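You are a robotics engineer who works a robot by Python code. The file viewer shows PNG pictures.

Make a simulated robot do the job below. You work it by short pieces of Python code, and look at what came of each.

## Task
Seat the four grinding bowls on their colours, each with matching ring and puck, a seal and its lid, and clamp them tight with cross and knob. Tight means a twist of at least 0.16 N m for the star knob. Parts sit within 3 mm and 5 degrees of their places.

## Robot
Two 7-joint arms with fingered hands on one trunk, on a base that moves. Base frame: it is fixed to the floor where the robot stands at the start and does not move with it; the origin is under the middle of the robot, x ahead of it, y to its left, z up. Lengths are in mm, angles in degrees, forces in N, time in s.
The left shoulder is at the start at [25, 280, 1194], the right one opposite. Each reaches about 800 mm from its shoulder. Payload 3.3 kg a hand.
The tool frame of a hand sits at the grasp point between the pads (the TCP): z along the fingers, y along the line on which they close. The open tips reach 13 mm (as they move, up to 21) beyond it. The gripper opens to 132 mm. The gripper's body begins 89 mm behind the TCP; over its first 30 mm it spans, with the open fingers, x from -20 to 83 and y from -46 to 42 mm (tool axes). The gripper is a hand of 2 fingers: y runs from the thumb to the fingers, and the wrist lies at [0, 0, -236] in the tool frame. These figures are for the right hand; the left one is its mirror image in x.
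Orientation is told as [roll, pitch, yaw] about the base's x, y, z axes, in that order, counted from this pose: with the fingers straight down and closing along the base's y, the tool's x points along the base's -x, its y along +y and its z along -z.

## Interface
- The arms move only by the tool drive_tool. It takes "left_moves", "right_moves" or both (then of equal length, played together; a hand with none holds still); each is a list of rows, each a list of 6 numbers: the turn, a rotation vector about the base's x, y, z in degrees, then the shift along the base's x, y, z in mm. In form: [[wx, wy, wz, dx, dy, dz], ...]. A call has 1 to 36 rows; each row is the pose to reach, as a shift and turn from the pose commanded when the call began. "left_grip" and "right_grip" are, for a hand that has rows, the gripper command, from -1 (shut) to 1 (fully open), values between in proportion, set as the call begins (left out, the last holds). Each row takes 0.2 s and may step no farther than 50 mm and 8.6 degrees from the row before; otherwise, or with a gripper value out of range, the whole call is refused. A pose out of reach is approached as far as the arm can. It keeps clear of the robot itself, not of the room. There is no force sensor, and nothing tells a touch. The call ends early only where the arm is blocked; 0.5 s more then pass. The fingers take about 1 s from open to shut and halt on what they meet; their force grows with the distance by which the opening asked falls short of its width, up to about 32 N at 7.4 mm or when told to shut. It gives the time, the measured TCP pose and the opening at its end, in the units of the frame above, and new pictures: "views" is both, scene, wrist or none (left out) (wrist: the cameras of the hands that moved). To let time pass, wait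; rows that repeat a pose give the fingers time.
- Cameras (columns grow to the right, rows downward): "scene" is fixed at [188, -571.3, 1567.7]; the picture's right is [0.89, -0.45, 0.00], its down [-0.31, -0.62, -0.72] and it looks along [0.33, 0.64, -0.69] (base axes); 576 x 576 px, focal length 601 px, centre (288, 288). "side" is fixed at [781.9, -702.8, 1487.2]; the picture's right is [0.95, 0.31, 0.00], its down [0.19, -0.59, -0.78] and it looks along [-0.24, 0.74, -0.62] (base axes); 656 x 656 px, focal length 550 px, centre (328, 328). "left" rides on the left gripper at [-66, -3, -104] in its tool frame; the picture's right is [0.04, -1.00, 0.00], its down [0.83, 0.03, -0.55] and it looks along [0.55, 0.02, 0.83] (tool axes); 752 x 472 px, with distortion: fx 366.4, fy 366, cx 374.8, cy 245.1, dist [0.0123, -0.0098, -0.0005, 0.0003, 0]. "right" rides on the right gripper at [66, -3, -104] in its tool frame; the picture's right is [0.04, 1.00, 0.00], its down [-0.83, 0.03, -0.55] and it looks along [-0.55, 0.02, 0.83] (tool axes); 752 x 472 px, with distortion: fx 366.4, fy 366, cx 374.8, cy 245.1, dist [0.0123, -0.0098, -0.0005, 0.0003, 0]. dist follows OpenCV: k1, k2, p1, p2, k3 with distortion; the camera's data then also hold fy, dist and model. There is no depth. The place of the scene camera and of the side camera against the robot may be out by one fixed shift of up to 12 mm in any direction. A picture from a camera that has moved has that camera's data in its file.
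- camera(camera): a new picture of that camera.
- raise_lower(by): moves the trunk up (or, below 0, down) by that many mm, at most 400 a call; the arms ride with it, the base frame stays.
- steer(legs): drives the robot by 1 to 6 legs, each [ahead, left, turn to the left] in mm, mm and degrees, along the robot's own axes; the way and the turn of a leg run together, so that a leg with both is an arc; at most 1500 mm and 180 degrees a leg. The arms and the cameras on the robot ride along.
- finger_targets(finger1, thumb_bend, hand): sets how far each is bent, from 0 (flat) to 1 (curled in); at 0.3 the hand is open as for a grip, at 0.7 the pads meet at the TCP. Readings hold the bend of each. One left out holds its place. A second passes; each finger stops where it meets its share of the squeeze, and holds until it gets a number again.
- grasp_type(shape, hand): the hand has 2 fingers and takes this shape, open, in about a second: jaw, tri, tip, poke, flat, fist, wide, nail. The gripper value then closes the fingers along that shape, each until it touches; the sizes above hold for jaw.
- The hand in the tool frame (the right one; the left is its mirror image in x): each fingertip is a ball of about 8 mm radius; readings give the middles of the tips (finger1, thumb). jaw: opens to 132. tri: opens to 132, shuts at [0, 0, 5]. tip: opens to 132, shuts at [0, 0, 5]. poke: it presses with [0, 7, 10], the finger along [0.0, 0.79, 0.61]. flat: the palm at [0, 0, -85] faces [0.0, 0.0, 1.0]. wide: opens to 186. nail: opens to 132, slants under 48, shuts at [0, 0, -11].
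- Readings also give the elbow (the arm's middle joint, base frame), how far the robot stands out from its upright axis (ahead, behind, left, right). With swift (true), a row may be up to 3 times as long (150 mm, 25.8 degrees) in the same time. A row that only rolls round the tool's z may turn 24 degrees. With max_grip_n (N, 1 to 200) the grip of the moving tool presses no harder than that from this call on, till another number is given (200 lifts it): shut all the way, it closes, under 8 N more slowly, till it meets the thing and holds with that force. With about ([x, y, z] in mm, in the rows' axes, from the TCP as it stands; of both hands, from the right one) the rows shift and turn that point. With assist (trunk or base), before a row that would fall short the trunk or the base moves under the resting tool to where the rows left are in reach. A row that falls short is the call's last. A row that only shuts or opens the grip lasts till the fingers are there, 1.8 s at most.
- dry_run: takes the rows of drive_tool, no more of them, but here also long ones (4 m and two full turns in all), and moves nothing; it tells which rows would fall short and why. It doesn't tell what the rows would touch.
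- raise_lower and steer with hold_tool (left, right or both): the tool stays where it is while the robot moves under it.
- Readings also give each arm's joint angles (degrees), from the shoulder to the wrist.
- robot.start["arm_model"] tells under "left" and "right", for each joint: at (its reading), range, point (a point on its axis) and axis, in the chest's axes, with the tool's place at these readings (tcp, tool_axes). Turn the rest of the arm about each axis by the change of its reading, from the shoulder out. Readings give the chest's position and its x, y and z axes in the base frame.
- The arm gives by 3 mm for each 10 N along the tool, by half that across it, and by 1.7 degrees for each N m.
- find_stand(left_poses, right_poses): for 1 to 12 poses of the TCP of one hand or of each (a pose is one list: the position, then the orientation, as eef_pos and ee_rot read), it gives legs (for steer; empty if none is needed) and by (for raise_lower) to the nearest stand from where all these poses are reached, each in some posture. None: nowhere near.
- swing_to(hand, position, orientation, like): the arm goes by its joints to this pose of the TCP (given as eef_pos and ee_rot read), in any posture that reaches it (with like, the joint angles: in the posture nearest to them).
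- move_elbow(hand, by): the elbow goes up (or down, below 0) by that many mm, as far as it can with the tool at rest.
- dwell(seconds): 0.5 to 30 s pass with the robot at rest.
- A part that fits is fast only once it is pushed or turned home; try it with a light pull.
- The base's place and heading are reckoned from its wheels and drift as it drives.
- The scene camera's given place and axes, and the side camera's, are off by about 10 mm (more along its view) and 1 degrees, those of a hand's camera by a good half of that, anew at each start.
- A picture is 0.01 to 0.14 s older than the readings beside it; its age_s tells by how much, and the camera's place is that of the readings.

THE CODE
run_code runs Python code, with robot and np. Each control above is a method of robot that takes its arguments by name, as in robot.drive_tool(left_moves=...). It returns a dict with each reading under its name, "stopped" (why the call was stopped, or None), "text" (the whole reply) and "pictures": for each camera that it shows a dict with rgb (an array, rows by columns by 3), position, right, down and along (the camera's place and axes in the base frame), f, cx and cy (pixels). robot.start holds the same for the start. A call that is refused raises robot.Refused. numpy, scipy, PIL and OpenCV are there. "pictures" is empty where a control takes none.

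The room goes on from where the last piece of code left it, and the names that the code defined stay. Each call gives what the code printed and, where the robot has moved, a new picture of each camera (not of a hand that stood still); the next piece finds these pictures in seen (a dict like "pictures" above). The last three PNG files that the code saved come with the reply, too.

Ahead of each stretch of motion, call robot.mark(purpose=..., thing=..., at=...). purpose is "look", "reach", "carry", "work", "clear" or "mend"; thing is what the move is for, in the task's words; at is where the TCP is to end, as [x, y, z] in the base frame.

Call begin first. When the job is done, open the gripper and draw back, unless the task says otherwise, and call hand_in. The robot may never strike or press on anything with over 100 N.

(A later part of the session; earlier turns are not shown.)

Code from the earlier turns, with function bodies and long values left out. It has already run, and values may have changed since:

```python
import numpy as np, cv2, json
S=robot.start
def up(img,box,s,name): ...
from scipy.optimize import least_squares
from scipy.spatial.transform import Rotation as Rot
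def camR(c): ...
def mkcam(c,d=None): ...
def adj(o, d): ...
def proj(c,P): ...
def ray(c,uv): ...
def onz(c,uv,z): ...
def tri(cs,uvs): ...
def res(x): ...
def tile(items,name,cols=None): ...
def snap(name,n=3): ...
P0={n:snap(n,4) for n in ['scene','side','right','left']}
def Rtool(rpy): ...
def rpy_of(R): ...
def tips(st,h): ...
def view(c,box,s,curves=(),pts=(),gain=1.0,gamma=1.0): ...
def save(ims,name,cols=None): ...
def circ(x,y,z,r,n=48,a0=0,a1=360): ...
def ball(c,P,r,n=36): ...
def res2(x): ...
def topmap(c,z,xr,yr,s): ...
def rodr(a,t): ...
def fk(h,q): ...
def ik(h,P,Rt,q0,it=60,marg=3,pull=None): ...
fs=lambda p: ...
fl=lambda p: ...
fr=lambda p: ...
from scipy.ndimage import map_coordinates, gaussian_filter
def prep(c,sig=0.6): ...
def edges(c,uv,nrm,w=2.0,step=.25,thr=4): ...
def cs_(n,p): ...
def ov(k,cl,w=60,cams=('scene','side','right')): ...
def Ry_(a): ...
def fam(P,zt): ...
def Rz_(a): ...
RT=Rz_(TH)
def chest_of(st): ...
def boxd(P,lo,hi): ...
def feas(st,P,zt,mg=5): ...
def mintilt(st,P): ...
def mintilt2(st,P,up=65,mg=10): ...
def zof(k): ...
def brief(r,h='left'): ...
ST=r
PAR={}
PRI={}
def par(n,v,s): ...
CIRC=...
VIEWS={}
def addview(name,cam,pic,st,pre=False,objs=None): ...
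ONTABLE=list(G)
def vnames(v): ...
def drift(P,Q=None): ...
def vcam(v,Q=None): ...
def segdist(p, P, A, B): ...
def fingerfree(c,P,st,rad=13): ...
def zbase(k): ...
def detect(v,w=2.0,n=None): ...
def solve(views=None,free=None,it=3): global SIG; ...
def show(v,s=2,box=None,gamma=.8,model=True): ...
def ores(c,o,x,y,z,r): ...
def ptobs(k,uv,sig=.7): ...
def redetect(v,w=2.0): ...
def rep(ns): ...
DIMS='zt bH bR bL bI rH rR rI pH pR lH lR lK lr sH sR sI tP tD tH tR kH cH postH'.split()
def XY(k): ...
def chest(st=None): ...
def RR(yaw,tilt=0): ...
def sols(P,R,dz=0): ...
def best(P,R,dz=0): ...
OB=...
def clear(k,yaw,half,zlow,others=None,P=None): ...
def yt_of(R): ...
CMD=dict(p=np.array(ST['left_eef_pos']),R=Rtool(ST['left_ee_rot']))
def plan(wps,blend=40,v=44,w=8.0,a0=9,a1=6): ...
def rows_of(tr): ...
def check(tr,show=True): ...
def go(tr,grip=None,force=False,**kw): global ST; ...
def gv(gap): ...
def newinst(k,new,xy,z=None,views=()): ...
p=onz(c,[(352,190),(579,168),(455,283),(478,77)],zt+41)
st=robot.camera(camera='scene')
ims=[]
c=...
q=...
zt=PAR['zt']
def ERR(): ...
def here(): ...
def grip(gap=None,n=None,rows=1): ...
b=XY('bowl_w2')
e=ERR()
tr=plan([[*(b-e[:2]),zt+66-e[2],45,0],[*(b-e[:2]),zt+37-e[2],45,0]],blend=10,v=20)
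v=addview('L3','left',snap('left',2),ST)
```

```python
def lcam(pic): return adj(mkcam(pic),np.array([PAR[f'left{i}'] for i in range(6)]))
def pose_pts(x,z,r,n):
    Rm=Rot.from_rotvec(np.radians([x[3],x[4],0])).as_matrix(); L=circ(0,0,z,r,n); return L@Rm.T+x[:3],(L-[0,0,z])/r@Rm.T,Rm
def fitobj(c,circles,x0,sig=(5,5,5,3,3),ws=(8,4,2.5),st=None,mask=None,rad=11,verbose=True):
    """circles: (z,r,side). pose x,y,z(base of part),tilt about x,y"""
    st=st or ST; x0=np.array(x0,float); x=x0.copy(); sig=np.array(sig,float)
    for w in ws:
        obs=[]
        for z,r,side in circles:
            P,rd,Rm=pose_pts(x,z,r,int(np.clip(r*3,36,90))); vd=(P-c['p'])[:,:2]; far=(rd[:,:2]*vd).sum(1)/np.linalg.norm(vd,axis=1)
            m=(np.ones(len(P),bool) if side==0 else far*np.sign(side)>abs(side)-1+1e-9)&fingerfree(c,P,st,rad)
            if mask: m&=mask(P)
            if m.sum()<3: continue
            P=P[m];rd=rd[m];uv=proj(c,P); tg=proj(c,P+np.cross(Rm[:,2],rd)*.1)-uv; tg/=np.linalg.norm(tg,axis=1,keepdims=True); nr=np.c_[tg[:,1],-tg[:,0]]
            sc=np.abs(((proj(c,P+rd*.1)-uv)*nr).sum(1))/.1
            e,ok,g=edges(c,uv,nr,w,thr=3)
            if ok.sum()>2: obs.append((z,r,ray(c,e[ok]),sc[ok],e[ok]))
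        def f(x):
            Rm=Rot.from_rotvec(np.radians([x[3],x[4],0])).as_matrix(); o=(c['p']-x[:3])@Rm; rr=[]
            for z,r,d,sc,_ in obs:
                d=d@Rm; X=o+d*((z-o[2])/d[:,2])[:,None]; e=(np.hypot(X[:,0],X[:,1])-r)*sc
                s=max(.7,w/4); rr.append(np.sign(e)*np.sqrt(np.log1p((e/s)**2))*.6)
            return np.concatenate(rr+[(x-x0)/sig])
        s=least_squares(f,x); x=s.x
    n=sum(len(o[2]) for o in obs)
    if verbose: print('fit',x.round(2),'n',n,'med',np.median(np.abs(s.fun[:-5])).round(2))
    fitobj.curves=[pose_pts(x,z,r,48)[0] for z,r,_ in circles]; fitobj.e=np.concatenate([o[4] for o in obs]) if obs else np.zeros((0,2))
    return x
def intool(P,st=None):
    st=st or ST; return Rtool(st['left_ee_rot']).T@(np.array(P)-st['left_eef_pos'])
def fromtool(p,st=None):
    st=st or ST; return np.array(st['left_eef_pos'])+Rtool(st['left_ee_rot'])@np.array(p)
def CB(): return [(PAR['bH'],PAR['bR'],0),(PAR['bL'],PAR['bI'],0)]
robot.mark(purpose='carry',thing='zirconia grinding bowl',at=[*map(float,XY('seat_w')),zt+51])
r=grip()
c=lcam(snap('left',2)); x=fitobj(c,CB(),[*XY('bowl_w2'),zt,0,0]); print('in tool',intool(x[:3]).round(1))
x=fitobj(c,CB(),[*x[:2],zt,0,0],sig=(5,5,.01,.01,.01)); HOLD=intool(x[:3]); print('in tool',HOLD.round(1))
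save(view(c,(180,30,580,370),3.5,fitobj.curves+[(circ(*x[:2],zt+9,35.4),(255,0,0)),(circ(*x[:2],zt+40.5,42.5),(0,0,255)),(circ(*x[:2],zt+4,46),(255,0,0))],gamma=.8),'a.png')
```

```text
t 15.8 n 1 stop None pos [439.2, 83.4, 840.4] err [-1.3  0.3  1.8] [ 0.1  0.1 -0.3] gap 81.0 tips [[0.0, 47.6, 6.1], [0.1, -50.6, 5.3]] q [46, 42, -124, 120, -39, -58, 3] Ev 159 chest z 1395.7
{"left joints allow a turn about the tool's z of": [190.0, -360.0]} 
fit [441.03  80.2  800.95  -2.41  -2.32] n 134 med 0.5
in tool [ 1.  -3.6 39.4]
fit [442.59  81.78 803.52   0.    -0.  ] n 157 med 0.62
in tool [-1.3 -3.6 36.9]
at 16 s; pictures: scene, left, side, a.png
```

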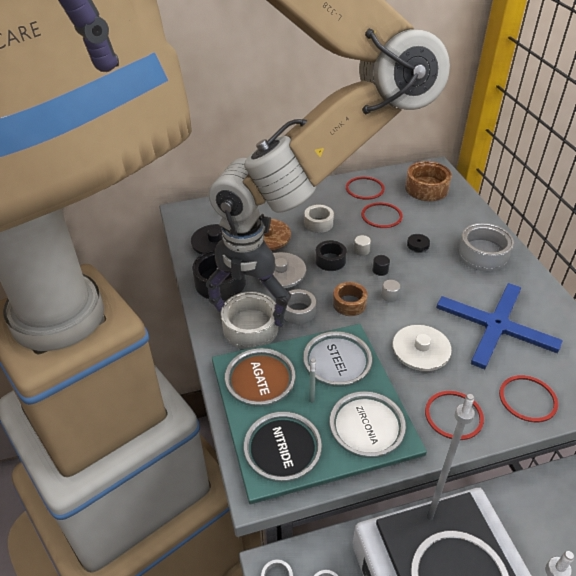

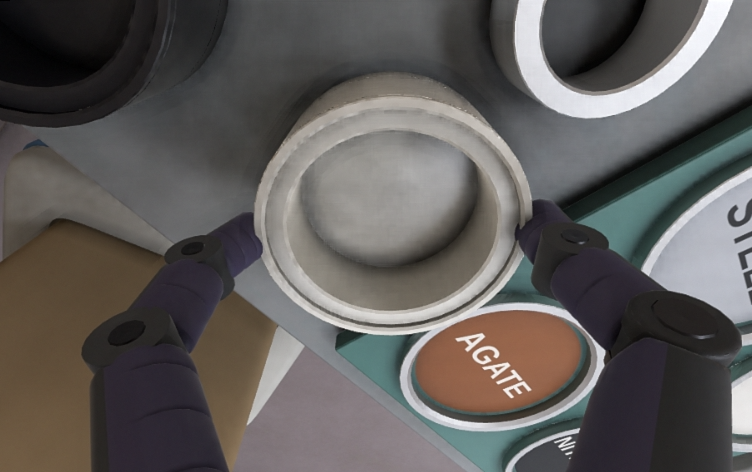

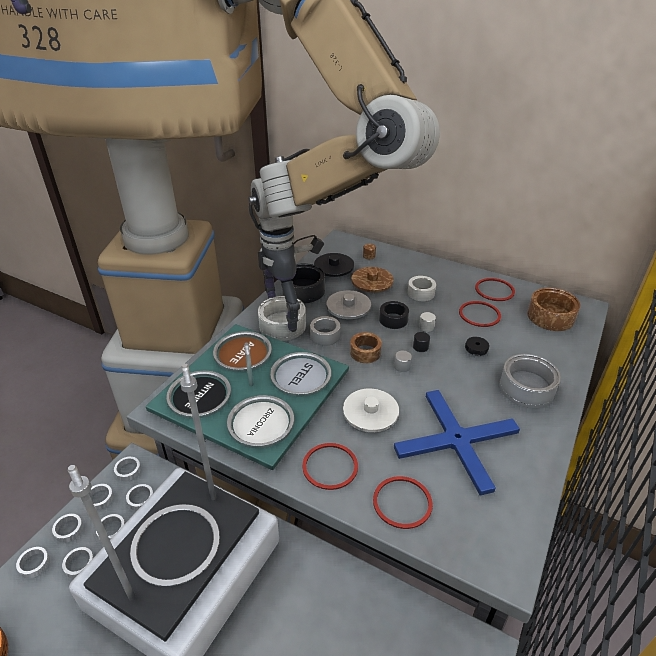

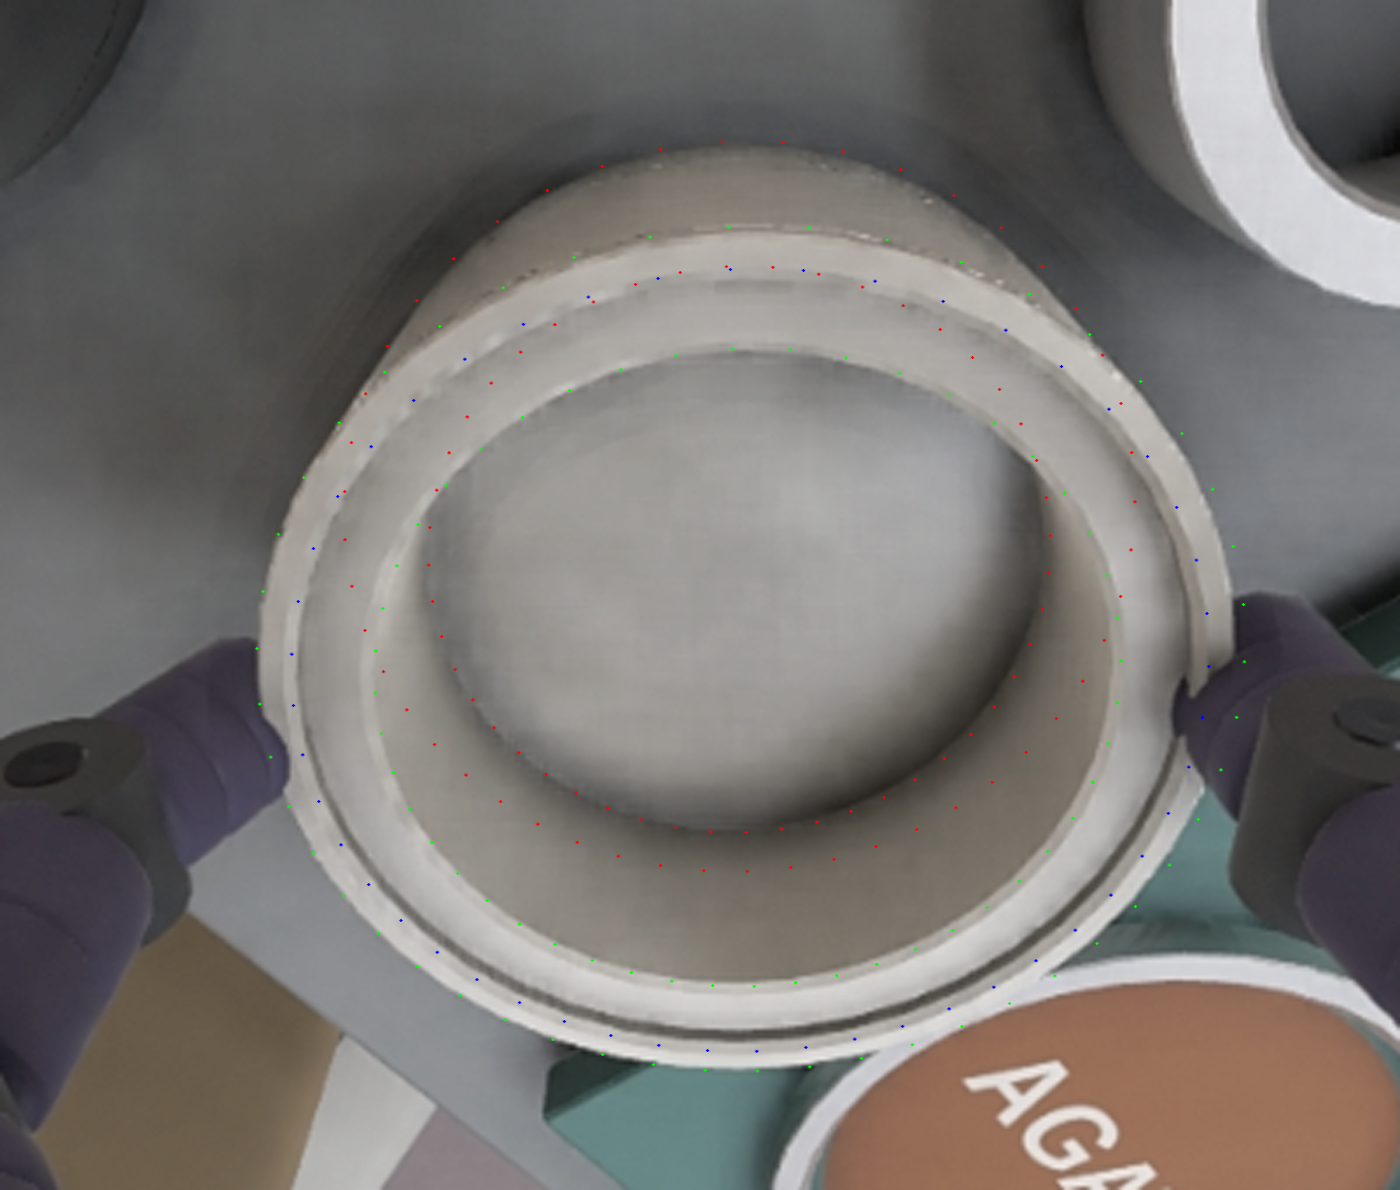

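```python
PG=snap('left',2); cg=lcam(PG); v=VIEWS['L3']; c3=adj(v['c0'],np.array([PAR[f'left{i}'] for i in range(6)]))
def polar(c,x,z,r0,r1,s=12):
    a=np.radians(np.arange(0,360,.25)); rr=np.arange(r1,r0,-1/s); A,Rr=np.meshgrid(a,rr)
    Rm=Rot.from_rotvec(np.radians([x[3],x[4],0])).as_matrix()
    P=np.c_[(Rr*np.cos(A)).ravel(),(Rr*np.sin(A)).ravel(),np.full(A.size,z)]@Rm.T+x[:3]; uv=proj(c,P).astype(np.float32)
    im=cv2.remap(c['rgb'],uv[:,0].reshape(A.shape),uv[:,1].reshape(A.shape),cv2.INTER_CUBIC)
    im=np.clip((im/255.)**.8*255,0,255).astype(np.uint8)
    for r in range(int(np.ceil(r0)),int(r1)+1):
        y=int((r1-r)*s)
        for xx in range(0,1440,60): cv2.line(im,(xx,y),(xx+(8 if r%5==0 else 2),y),(0,255,0),1)
        if r%5==0: cv2.putText(im,str(r),(10,y+4),0,.4,(255,255,0))
    return im
x3=fitobj(c3,CB(),[*XY('bowl_w2'),zt,0,0],st=v['st'],sig=(5,5,.01,.01,.01))
x3f=fitobj(c3,CB(),x3,st=v['st'])
xg=fitobj(cg,CB(),[441,81,zt,0,0],sig=(5,5,.01,.01,.01),ws=(4,2.5))
xgf=fitobj(cg,CB(),xg,ws=(4,2.5,2.5))
save([polar(c3,x3,40.5,32,50),polar(c3,x3,37.3,32,50),polar(cg,xg,40.5,32,50),polar(cg,xg,37.3,32,50)],'a.png',1)
```

```text
fit [439.    85.73 803.52   0.    -0.  ] n 160 med 0.58
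fit [4.3858e+02 8.4840e+01 8.0229e+02 1.1000e-01 2.4000e-01] n 173 med 0.19
fit [442.39  81.76 803.52   0.    -0.  ] n 156 med 0.67
fit [ 4.4172e+02  8.1600e+01  8.0227e+02 -2.0000e-02  2.3000e-01] n 155 med 0.17
at 16 s; pictures: a.png
```

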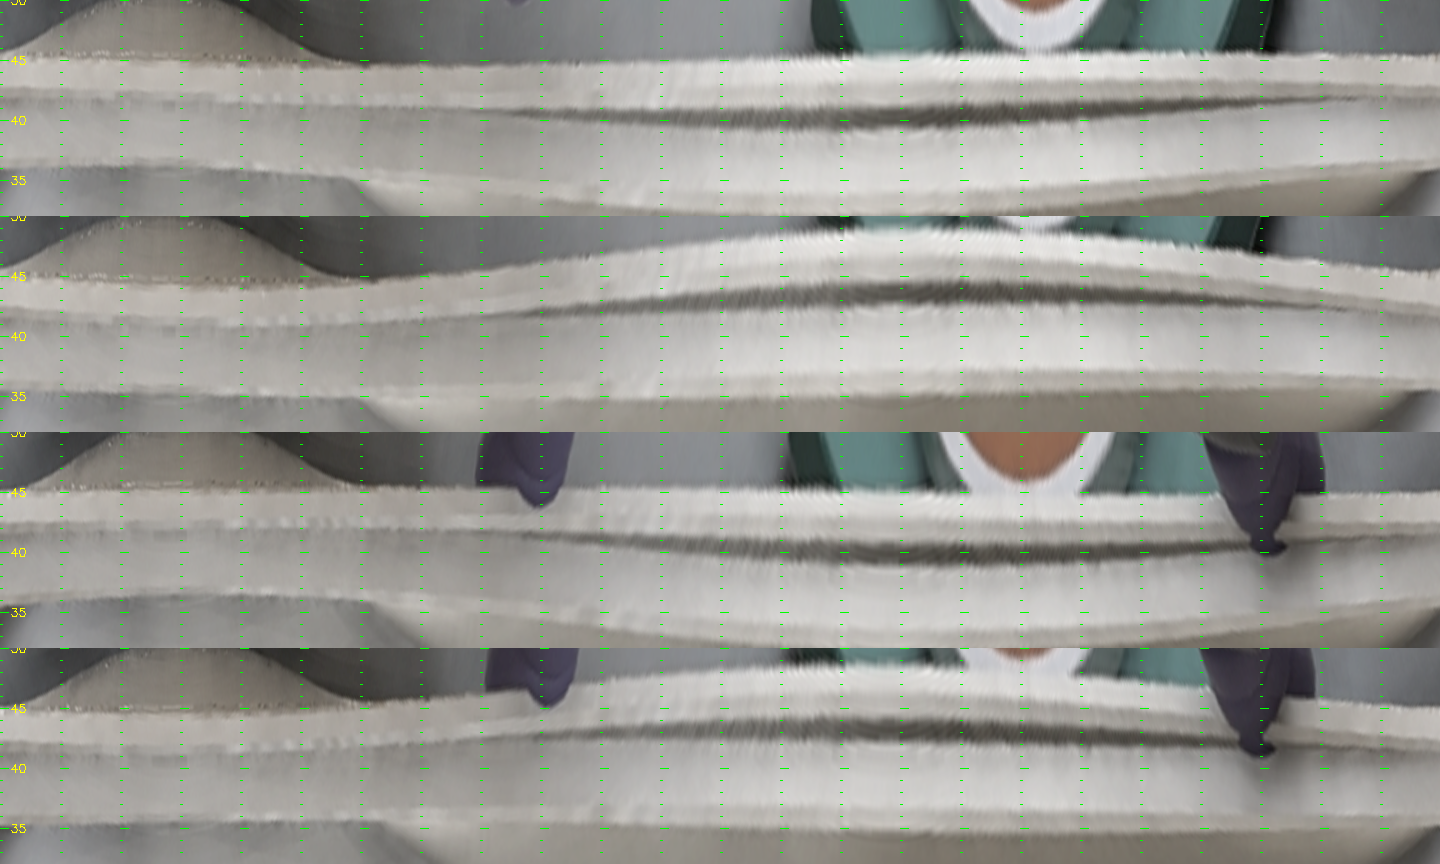

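```python
def CB(): return [(40.5,45.0,0),(37.3,35.05,0)]
xg=fitobj(cg,CB(),xgf,ws=(3,2.5)); HOLD=intool(xg[:3]); print(HOLD.round(2))
def handpts(gap):
    y=gap/2+8; out=[]
    for s in(1,-1):
        ch=np.array([[0,s*y,6],[0,s*max(y+4,25+y*.55),-40],[0,s*30,-88]])
        for a,b_ in zip(ch[:-1],ch[1:]): out+=[(a+(b_-a)*t,9 if t==0 and a[2]>0 else 11.5) for t in np.linspace(0,1,7)]
    out+=[(np.array([0,yy,zz]),26) for yy in(-20,0,20) for zz in(-110,-140)]+[(np.array([0,0,zz]),42) for zz in(-170,-200,-236)]
    out+=[(np.array([-68,yy,-106]),20) for yy in(-12,12)]
    return np.array([o[0] for o in out]),np.array([o[1] for o in out])
def room(tr,gap,held=None,skip=(),extra=()):
    """least clearance of hand (and held disc: r,zbottom in tool,h) from parts, post, wall"""
    hp,hr=handpts(gap); res={}
    if held is not None:
        off_,r_,h_=held
    tr=np.r_[[here()],tr]; tr=np.concatenate([tr[:-1]+(tr[1:]-tr[:-1])*t for t in(.33,.66,1)])
    cyl=[(k,XY(k),zt+h+(PAR.get(k+'.z',0)),r) for k in ONTABLE if k[:4] in OB and k not in skip for h,r in OB[k[:4]]]+list(extra)
    for x in tr:
        R=RR(*x[3:]); P=x[:3]+ERR()+hp@R.T; rr=hr
        if held is not None:
            c_=x[:3]+ERR()+R@off_; Q=np.r_[circ(*c_,r_,24),circ(*c_,r_/2,12),[c_]]; P=np.r_[P,Q]; rr=np.r_[hr,np.zeros(len(Q))]
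        for k,xy,top,r in cyl:
            d=np.hypot(np.maximum(np.linalg.norm(P[:,:2]-xy,axis=1)-r,0),np.maximum(P[:,2]-top,0))-rr
            res[k]=min(res.get(k,999),d.min())
        res['wall']=min(res.get('wall',999),(562-P@RT[:,1]-rr).min())
    return {k:round(v) for k,v in sorted(res.items(),key=lambda a:a[1])[:4]}
def tcp_for(P,yaw,tilt=0,hold=None,e=None):
    hold=HOLD if hold is None else hold; e=ERR() if e is None else e
    return [*(np.array(P)-RR(yaw,tilt)@hold-e),yaw,tilt]
h=here(); s=XY('seat_w'); yaw=92
end=tcp_for([*s,zt+30],yaw)
tr=plan([[*h[:2],zt+92,45,0],[570,-10,zt+98,60,0],[575,-150,zt+92,85,0],[*end[:2],zt+85,yaw,0],end],blend=[30,70,50,15],v=40,a0=6)
print(room(tr,84,(HOLD,45,41),skip=['bowl_w2'])); check(tr)
r=go(tr)
c=lcam(snap('left',2)); x=fitobj(c,CB(),[*fromtool(HOLD),0,0],ws=(6,3,2.5)); print('hold',intool(x[:3]).round(2)); cv=fitobj.curves
save(view(c,(0,0,752,472),2,cv+[(circ(*s,zt+20.8,52.5),(255,0,0)),(circ(*s,zt+14.3,43.7),(255,0,0))],gamma=.8),'a.png')
```

```text
fit [ 4.4230e+02  8.2210e+01  8.0368e+02 -8.0000e-02  3.0000e-01] n 155 med 0.19
[-1.37 -3.09 36.72]
{'seat_w': 9, 'ring_s': 13, 'seat_a': 18, 'seat_s': 26}
17 rows; margins [25, 18, 13, 19, 30, 30, 29, 30, 28] q7 [-36.0, 16.0, 11.0, 36.0, 39.0] every row is in reach
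t 19.9 n 17 stop None pos [503.0, -172.0, 869.5] err [-1.5  2.7  1.1] [-0.1 -0.  -0. ] gap 80.9 tips [[0.0, 47.6, 6.1], [0.1, -50.6, 5.3]] q [64, 33, -102, 83, -60, -18, 38] Ev 73 chest z 1395.6
{"left joints allow a turn about the tool's z of": [230.0, -150.0]} 
fit [ 5.0797e+02 -1.7050e+02  8.3026e+02  2.6000e-01 -2.8000e-01] n 158 med 0.21
hold [-1.39 -5.01 39.23]
at 20 s; pictures: scene, left, side, a.png
```

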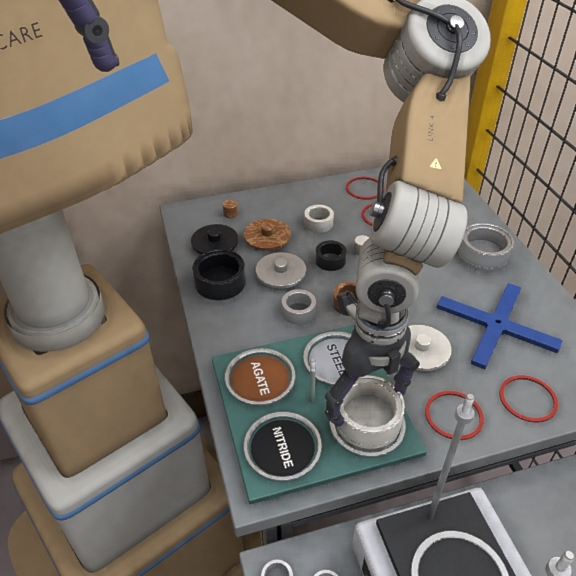

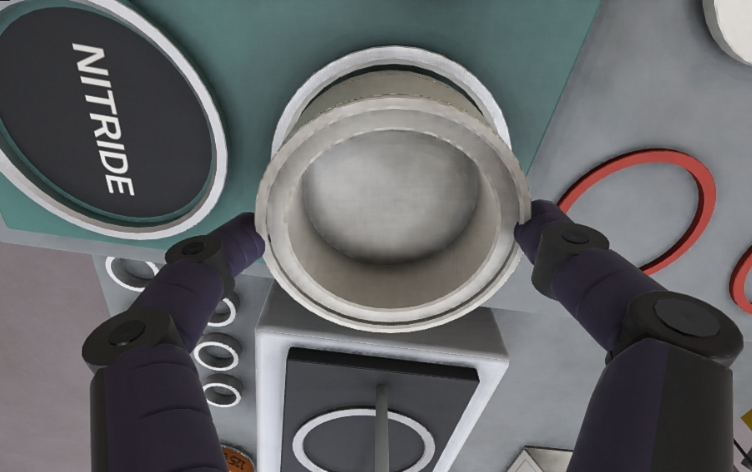

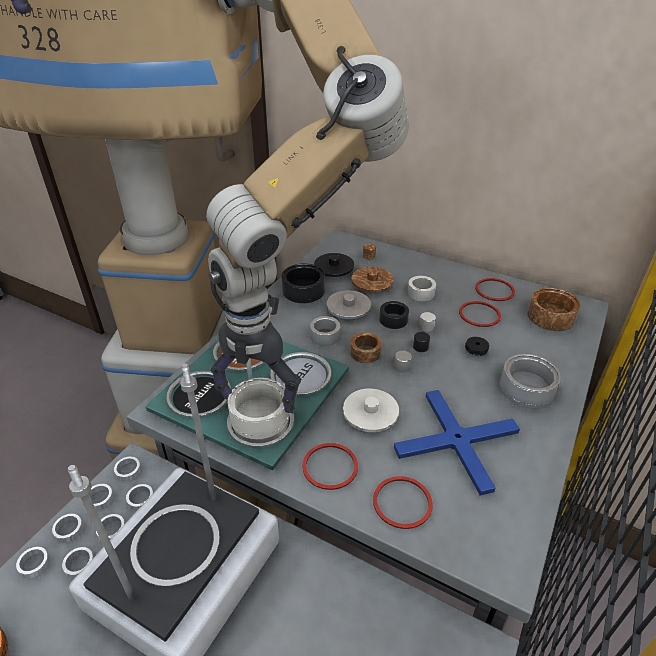

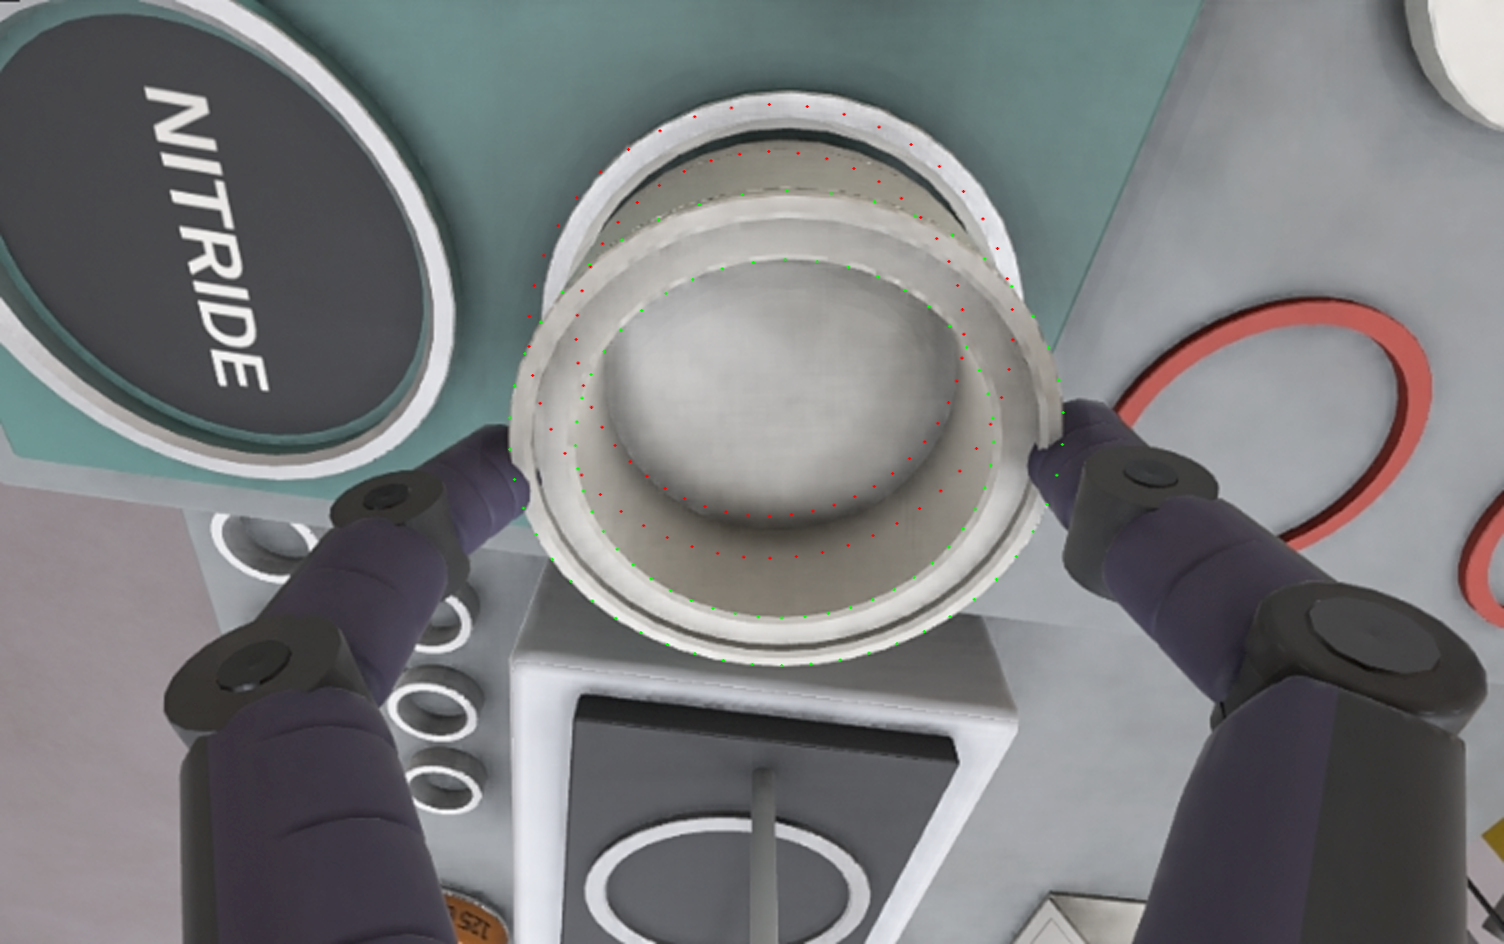

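```python
def mount(pic,st):
    R=Rtool(st['left_ee_rot']); c=mkcam(pic); return R.T@(c['p']-st['left_eef_pos']), c['R']@R
for n in ['L1','L2','L3']:
    v=VIEWS[n]; R=Rtool(v['st']['left_ee_rot']); print(n,(R.T@(v['c0']['p']-v['st']['left_eef_pos'])).round(2),(v['c0']['R']@R).round(4).tolist())
print(mount(PG,VIEWS['L3']['st'])[0], mount(S['pictures']['left'],S)[0])
pic=snap('left',2); print(mount(pic,ST)); print(mount(r['pictures']['left'],ST)[0] if r['pictures'] else None, mount(seen['left'],ST)[0])
for i in range(3): print(robot.camera(camera='left')['pictures']['left']['position'])
```

```text
L1 [ -66.07   -1.45 -103.53] [[0.0392, -0.9992, 0.0007], [0.833, 0.0323, -0.5524], [0.5519, 0.0223, 0.8336]]
L2 [ -66.95   -4.45 -104.13] [[0.0403, -0.9992, 0.0011], [0.8318, 0.033, -0.5541], [0.5536, 0.0233, 0.8325]]
L3 [ -67.76   -3.   -104.31] [[0.0387, -0.9992, 0.0029], [0.8319, 0.0306, -0.5541], [0.5536, 0.0238, 0.8324]]
[ -67.82949294   -3.06909368 -104.30551544] [ -65.51995658   -3.48013819 -103.20859426]
(array([ -67.00619163,   -4.44745686, -102.91710456]), array([[ 3.90262872e-02, -9.99238169e-01,  1.76925036e-04],
       [ 8.33273653e-01,  3.24466495e-02, -5.51907813e-01],
       [ 5.51481612e-01,  2.16863398e-02,  8.33905111e-01]]))
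None [ -67.00619163   -4.44745686 -102.91710456]
[ 505.1 -104.7  972.3]
[ 505.1 -104.7  972.3]
[ 505.1 -104.7  972.3]
at 20 s; pictures: none, as the robot has not moved
```

```python
MR=np.array([[0.0395,-0.9992,0.001],[0.8323,0.0324,-0.5533],[0.5529,0.0227,0.8330]]); U,_,Vt=np.linalg.svd(MR); MR=U@Vt; MP=np.array([-66.2,-3,-103.8])
for n in list(PRI):
    if n[0] in 'LRr' and '.' in n and n.split('.')[1].isdigit(): PRI[n]=(0,.1 if int(n[-1])<3 else .8)
def addview(name,cam,pic,st,pre=False,objs=None,occ=()):
    v=dict(name=name,cam=cam,c0=mkcam(pic),pre=pre,objs=list(objs if objs is not None else [k for k in ONTABLE if k[:4] in CIRC]),obs=[],st={k:x for k,x in st.items() if k!='pictures'},pts=[])
    prep(v['c0']); v['st']['occ']=list(occ)
    if cam in('left','right'):
        for i in range(6): par(f'{name}.{i}',0,.1 if i<3 else .8)
    VIEWS[name]=v; return v
_ff=fingerfree
def fingerfree(c,P,st,rad=13):
    ok=_ff(c,P,st,rad)
    for xy,z0,z1,r in st.get('occ',[]):
        for zz in np.linspace(z0,z1,6):
            X=c['p']+(P-c['p'])*((zz-c['p'][2])/(P[:,2]-c['p'][2]))[:,None]
            ok&=(np.hypot(X[:,0]-xy[0],X[:,1]-xy[1])>r+1.5)|(P[:,2]>zz)
    return ok
def vtool(v):
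    c=adj(v['c0'],np.array([PAR[f"{v['name']}.{i}"] for i in range(6)])); R=c['R'].T@MR; return c['p']-R@MP,R
# own fingertips seen from the nominal mount (tool frame)
ct=dict(mkcam(pic),R=MR,p=MP)
VIEWS['L1']['pts']=[]
VIEWS['LT']=dict(name='LT',cam='left',c0=ct,pre=False,objs=[],obs=[],st=S,pts=[])
for i in range(6): par(f'LT.{i}',0,1e-3)
def tipfit(rgb,tip,a0,a1):
    c=dict(adj(ct,np.array([PAR[f'left{i}'] for i in range(6)])),rgb=rgb); c.pop('F',None); tip=np.array(tip,float); d=np.zeros(2)
    B=proj(c,ball(c,tip,8,90)); u=proj(c,tip)[0]; nr=B-u; ang=np.degrees(np.arctan2(-nr[:,1],nr[:,0]))%360; m=((ang-a0)%360)<((a1-a0)%360)
    B=B[m]; nr=nr[m]/np.linalg.norm(nr[m],axis=1,keepdims=True)
    for w in(7,4,3):
        e,ok,g=edges(c,B+d,nr,w); d=least_squares(lambda d:((e-B-d)*nr).sum(1)[ok],d,loss='soft_l1').x
    return u+d,d,view(c,(u[0]-45,u[1]-45,u[0]+45,u[1]+45),4,[B+d,(e[ok],(255,0,0))],gamma=.6)
ims=[]
for rgb,tp in [(P0['left']['rgb'],S['left_fingertips']),(VIEWS['L2']['c0']['rgb'],VIEWS['L2']['st']['left_fingertips']),(VIEWS['L3']['c0']['rgb'],VIEWS['L2']['st']['left_fingertips'])]:
    for t,(a0,a1) in zip(tp,[(-20,110),(70,200)]):
        t=[0,t[1],t[2]]; u,d,im=tipfit(rgb,t,a0,a1); print(t,u.round(1),d.round(1)); ims.append(im); VIEWS['LT']['pts'].append((np.array(t),u,2.0,False))
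save(ims,'b.png',6)
def redetect(v,w=2.0):
    if v['name']=='LT': return
    detect(v,w); v['obs']+=[o for o in v.get('clk',[]) if o['k'][:4] not in CIRC]
ONTABLE.remove('bowl_w2')
v=addview('L4','left',pic,ST,occ=[(x[:2],x[2],x[2]+41,46)])
for w in(5,3,2): redetect(v,w); q=solve()
for w in(2,1.5):
    for vv in VIEWS.values(): redetect(vv,w)
    q=solve()
print(q); rep(DIMS); rep([f'left{i}' for i in range(6)])
for n in['L1','L2','L3','L4']: rep([f'{n}.{i}' for i in range(6)]); print(vtool(VIEWS[n])[0]-VIEWS[n]['st']['left_eef_pos'])
c=vcam(v); x=fitobj(c,CB(),x,ws=(5,3,2.5),st=dict(ST)); print('seat',XY('seat_w'),'bowl',x[:3])
save(show(v,2),'a.png')
```

```text
[0, 73.7, 4.9] [177.5 238.5] [3.2 2.2]
[0, -74.6, 4.9] [603.5 221.6] [3.5 2.7]
[0, 65.8, 5.4] [202.6 237.2] [5.8 2.5]
[0, -66.0, 4.9] [576.7 221.7] [2.5 1.7]
[0, 65.8, 5.4] [201.6 237. ] [4.8 2.4]
[0, -66.0, 4.9] [576.  218.4] [ 1.8 -1.6]
{'scene0': (1584, 0.16), 'side0': (1447, 0.16), 'right0': (1172, 0.14), 'L1': (1060, 0.13), 'R1': (423, 0.1), 'L2': (327, 0.22), 'L3': (299, 0.29), 'L4': (214, 0.19)}
zt=801.88(0.65) bH=41.12(0.32) bR=45.66(0.11) bL=37.73(0.32) bI=35.62(0.09) rH=26.39(0.29) rR=28.51(0.09) rI=21.13(0.10) pH=26.19(0.38) pR=14.69(0.12) lH=11.50(0.33) lR=45.85(0.11) lK=26.76(0.37) lr=11.37(0.14) sH=2.77(0.26) sR=41.69(0.11) sI=35.65(0.11) tP=14.58(0.31) tD=43.78(0.12) tH=21.15(0.27) tR=52.66(0.08) kH=17.31(1.19) cH=11.30(1.06) postH=106.41(1.01)
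left0=-0.20(0.08) left1=-0.58(0.09) left2=0.29(0.10) left3=-2.67(0.36) left4=0.18(0.33) left5=-1.37(0.39)
L1.0=-0.08(0.07) L1.1=0.05(0.07) L1.2=0.07(0.06) L1.3=1.15(0.55) L1.4=0.12(0.61) L1.5=-0.13(0.60)
[ 0.19842085  0.2864206  -0.08062349]
L2.0=0.06(0.08) L2.1=-0.00(0.08) L2.2=-0.09(0.06) L2.3=-0.39(0.49) L2.4=-0.85(0.50) L2.5=0.33(0.44)
[ 1.62352126  0.1986963  -0.42265718]
L3.0=0.03(0.08) L3.1=-0.01(0.08) L3.2=0.01(0.07) L3.3=-0.11(0.48) L3.4=0.61(0.49) L3.5=0.34(0.42)
[0.37941851 0.80849851 0.58399381]
L4.0=-0.06(0.09) L4.1=-0.07(0.08) L4.2=-0.03(0.07) L4.3=-0.89(0.51) L4.4=1.18(0.48) L4.5=-0.12(0.47)
[ 0.48402032  0.00898091 -0.17169774]
fit [ 506.91 -175.52  826.67   -4.13    1.5 ] n 107 med 0.44
seat [ 506.32479141 -172.01509265] bowl [ 506.9081691  -175.51961572  826.67233798]
at 20 s; pictures: a.png
```

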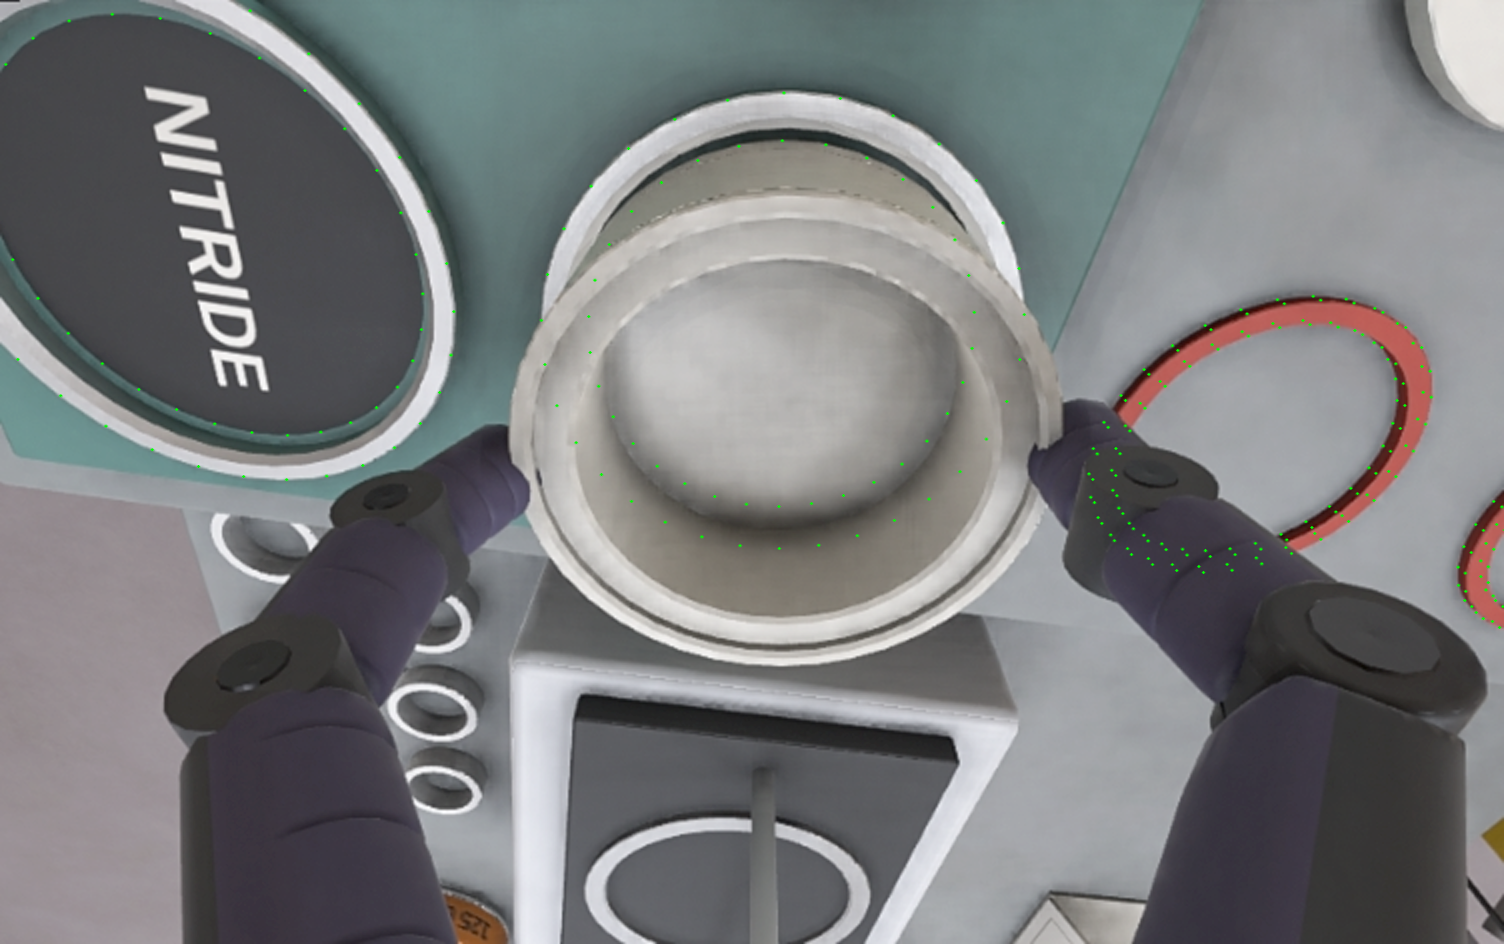

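```python
def coarse(c,circles,x0,rng=(6,6,4),step=1.0,st=None,mask=None,rad=11):
    st=st or ST; F=prep(c)
    if 'Gx' not in c:
        Fb=np.stack([gaussian_filter(f,.8) for f in F]); c['Gy'],c['Gx']=np.gradient(Fb,axis=(1,2))
    Ps=[];Ns=[]
    for z,r,side in circles:
        P,rd,Rm=pose_pts(np.array(x0,float),z,r,48); vd=(P-c['p'])[:,:2]; far=(rd[:,:2]*vd).sum(1)/np.linalg.norm(vd,axis=1)
        m=(np.ones(len(P),bool) if side==0 else far*np.sign(side)>abs(side)-1+1e-9)&fingerfree(c,P,st,rad)
        if mask: m&=mask(P)
        if m.sum()<2: continue
        P=P[m];rd=rd[m];uv=proj(c,P); tg=proj(c,P+np.cross(Rm[:,2],rd)*.1)-uv; tg/=np.linalg.norm(tg,axis=1,keepdims=True); Ps.append(P);Ns.append(np.c_[tg[:,1],-tg[:,0]])
    P=np.concatenate(Ps);N=np.concatenate(Ns)
    ax=[np.arange(-a,a+1e-6,step) if a>0 else np.zeros(1) for a in rng]; D=np.stack(np.meshgrid(*ax,indexing='ij'),-1).reshape(-1,3)
    uv=proj(c,(D[:,None]+P[None]).reshape(-1,3)); H,W=F.shape[1:]
    u=np.clip(uv[:,0].round().astype(int),0,W-1);w=np.clip(uv[:,1].round().astype(int),0,H-1); N=np.tile(N,(len(D),1))
    g=np.linalg.norm(c['Gx'][:,w,u]*N[:,0]+c['Gy'][:,w,u]*N[:,1],axis=0).reshape(len(D),-1)
    sc=np.sqrt(g).mean(1); x=np.array(x0,float); x[:3]+=D[sc.argmax()]; return x
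def find(c,circles,x0,rng=(6,6,4),sig=(5,5,5,3,3),step=.7,**kw):
    x=coarse(c,circles,x0,rng,step,**{k:v for k,v in kw.items() if k!='verbose'}); return fitobj(c,circles,x,sig=sig,ws=(3,2.5,2),**kw)
def CB(): return [(PAR['bH'],PAR['bR'],0),(PAR['bL'],PAR['bI'],0)]
zt=PAR['zt']; c=vcam(v); tp,tR=vtool(v)
x=find(c,CB(),[*(tp+tR@HOLD),0,0]); print('hold',(tR.T@(x[:3]-tp)).round(2),'to seat',(np.r_[XY('seat_w'),zt+PAR['tP']]-x[:3]).round(2))
xs=find(c,[(PAR['tH'],PAR['tR'],0)],[*XY('seat_w'),zt,0,0],rng=(2,2,0),sig=(3,3,.01,.01,.01),st=v['st'])
save([polar(c,np.r_[XY('seat_k'),zt,0,0],PAR['tH'],40,56)],'a.png')
```

```text
fit [ 5.0559e+02 -1.7195e+02  8.2914e+02  2.5000e-01 -1.8000e-01] n 157 med 0.18
hold [-1.000e-02 -2.130e+00  4.019e+01] to seat [  0.73  -0.07 -12.68]
fit [ 506.31 -172.06  801.88   -0.      0.  ] n 33 med 0.13
at 20 s; pictures: a.png
```

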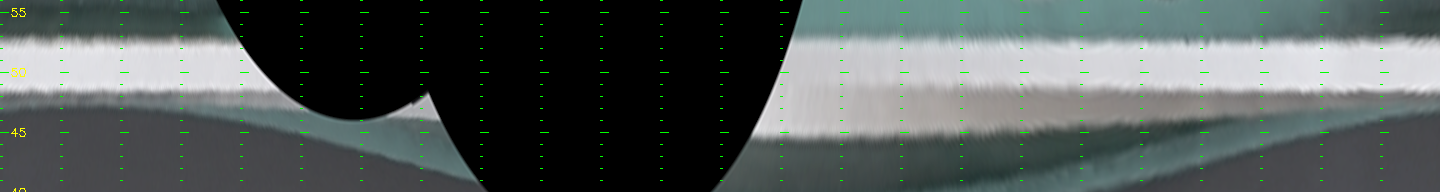

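```python
def rel(d,dyaw=0,dtilt=0): return here()+np.r_[d,dyaw,dtilt]
d=np.r_[XY('seat_w'),zt+PAR['tP']]-x[:3]
r=go(plan([rel([d[0],d[1],-3]),rel([d[0],d[1],d[2]-.8])],blend=2,v=6,a0=3,a1=2))
c=lcam(snap('left',1)); x1=find(c,CB(),x+np.r_[d,0,0])
robot.mark(purpose='clear',thing='zirconia grinding bowl',at=[float(a) for a in CMD['p']])
r=grip(110)
v=addview('L5','left',snap('left',2),ST,occ=[(x1[:2],x1[2],x1[2]+41,46)])
def loc(v,ws=(4,2.5,2)):
    for w in ws: redetect(v,w); q=solve([v['name']],free=lambda n:n.startswith(v['name']+'.'))
    tp,tR=vtool(v); print(v['name'],q[v['name']] if q else None,'tool',tp.round(1),'vs cmd',(tp-CMD['p']).round(1),'vs read',(tp-v['st']['left_eef_pos']).round(1)); return vcam(v)
c=loc(v); x2=find(c,CB(),[*XY('seat_w'),zt+PAR['tP'],0,0]); print('off',(x2[:3]-np.r_[XY('seat_w'),zt+PAR['tP']]).round(2))
```

```text
t 21.0 n 4 stop None pos [504.2, -174.0, 856.8] err [-1.   0.8  1.9] [-0.1  0.1 -0.1] gap 80.9 tips [[0.0, 47.6, 6.1], [0.1, -50.6, 5.3]] q [63, 32, -103, 80, -58, -18, 36] Ev 71 chest z 1395.6
{"left joints allow a turn about the tool's z of": [230.0, -170.0]} 
fit [ 5.0593e+02 -1.7232e+02  8.1739e+02  1.0000e-02 -7.0000e-02] n 158 med 0.17
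t 22.3 n 1 stop None pos [504.5, -174.1, 856.5] err [-0.7  0.7  1.6] [-0.2 -0.   0. ] gap 111.8 tips [[0.5, 62.7, 6.5], [-0.6, -63.4, 4.9]] q [63, 32, -103, 80, -58, -18, 35] Ev 69 chest z 1395.8
{"left joints allow a turn about the tool's z of": [230.0, -170.0]} 
L5 (153, 0.24) tool [ 503.6 -173.2  856.2] vs cmd [-1.7  1.6  1.3] vs read [-0.9  0.9 -0.3]
fit [ 5.0531e+02 -1.7295e+02  8.1683e+02 -1.1000e-01  3.1000e-01] n 169 med 0.18
off [-1.02 -0.94  0.37]
at 22 s; pictures: scene, left, side
```

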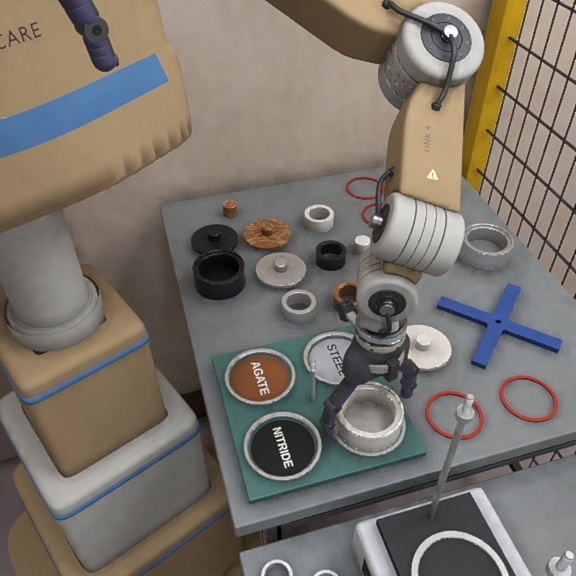

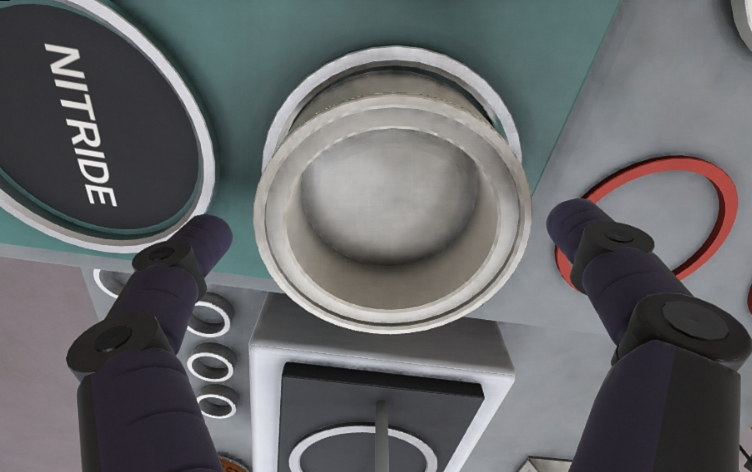

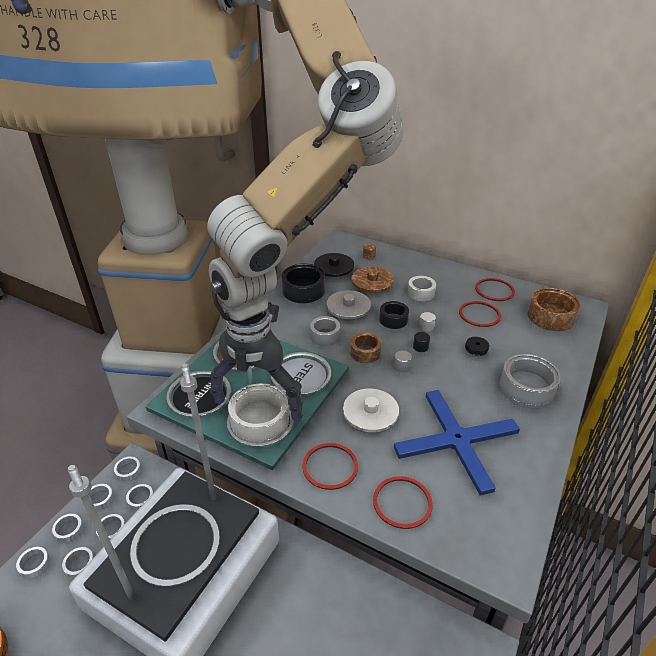

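```python
BI=[np.array([-1.2,1.3,1.5])]
def ERR(): return np.mean(BI[-4:],0)
def go(tr,grip=None,force=False,**kw):
    global ST
    assert len(tr)<=36
    if not force: assert check(tr,False)
    if grip is not None: kw['left_grip']=float(grip)
    r=robot.drive_tool(left_moves=rows_of(tr),**kw); ST=r
    x=tr[-1]; CMD.update(p=x[:3].copy(),R=RR(*x[3:]),yt=list(x[3:]))
    e=np.array(r['left_eef_pos'])-CMD['p']-ERR(); er=np.degrees(Rot.from_matrix(Rtool(r['left_ee_rot'])@CMD['R'].T).as_rotvec())
    print('t',r['time'],'n',len(tr),'pos',r['left_eef_pos'],'err',e.round(1),er.round(1),'gap',r['left_finger_gap'],np.array(r['left_fingertips'])[:,1:].tolist(),'q',np.round(r['left_joint angles']).astype(int).tolist(),'Ev',round(np.dot(r['left_elbow'],RT[:,1])),'cz',r['chest position'][2])
    extra=[k for k in r if k not in S and k!='pictures' and 'joints allow' not in k]
    if extra: print({k:r[k] for k in extra})
    assert not r['stopped'],r['stopped']
    assert np.linalg.norm(e)<12,'far from aim'
    return r
NV=[5]
def look(occ=(),skip=(),free=True,n=2):
    NV[0]+=1; v=addview(f'L{NV[0]}','left',snap('left',n),ST,occ=occ,objs=[k for k in ONTABLE if k[:4] in CIRC and k not in skip])
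    # start from the mean of picture pose, reading and command
    tp,tR=vtool(v); guess=(tp+np.array(ST['left_eef_pos'])+2*(CMD['p']+ERR()))/4 if free else (tp+np.array(ST['left_eef_pos']))/2
    for i,a in enumerate(v['c0']['R']@(guess-tp)): n_=f"{v['name']}.{3+i}"; PAR[n_]=a; PRI[n_]=(a,.6)
    c=loc(v)
    if free: BI.append(vtool(v)[0]-CMD['p'])
    return v,c
def seatit(k,new,x,z):
    par(new+'.x',x[0],2);par(new+'.y',x[1],2);par(new+'.z',z,.7)
    if k in ONTABLE: ONTABLE.remove(k)
    ONTABLE.append(new)
seatit('bowl_w2','bowl_W',x2,PAR['tP']); v['objs'].append('bowl_W'); v['st']['occ']=[]; redetect(v)
def at(P,yaw,tilt=0): return [*(np.array(P,float)-ERR()),yaw,tilt]
def mark(p,t,P): robot.mark(purpose=p,thing=t,at=[round(float(a),1) for a in P[:3]])
b=XY('bowl_k'); h=here()
tr=plan([[*h[:2],zt+100,92,0],[570,-110,zt+110,85,0],[550,130,zt+100,62,0],at([*b,zt+88],50),at([*b,zt+70],50)],blend=[25,60,80,18])
print(room(tr,112))
mark('reach','nitride grinding bowl',[*b,zt+38]); r=go(tr,grip=gv(114))
v,c=look(skip=['bowl_k']); x=find(c,CB(),[*b,zt,0,0]); print('moved',(x[:2]-b).round(1)); save(view(c,(130,0,630,400),1.5,fitobj.curves,gamma=.6),'a.png')
```

```text
{'bowl_W': 6, 'post': 16, 'bowl_k': 20, 'seat_k': 22}
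t 26.2 n 17 pos [439.3, 210.8, 872.3] err [1.2 1.3 0.4] [ 0.4 -0.   0. ] gap 114.0 [[64.8, 6.1], [-66.1, 5.3]] q [-2, 55, -117, 128, 62, -63, -95] Ev 337 cz 1395.0
L6 (178, 0.58) tool [438.9 209.8 871.8] vs cmd [-0.4  1.7  1.4] vs read [-0.4 -1.  -0.5]
fit [ 4.3800e+02  2.0940e+02  8.0214e+02  7.0000e-02 -1.8000e-01] n 148 med 0.09
moved [-0.1 -0.1]
at 26 s; pictures: scene, left, side, a.png
```

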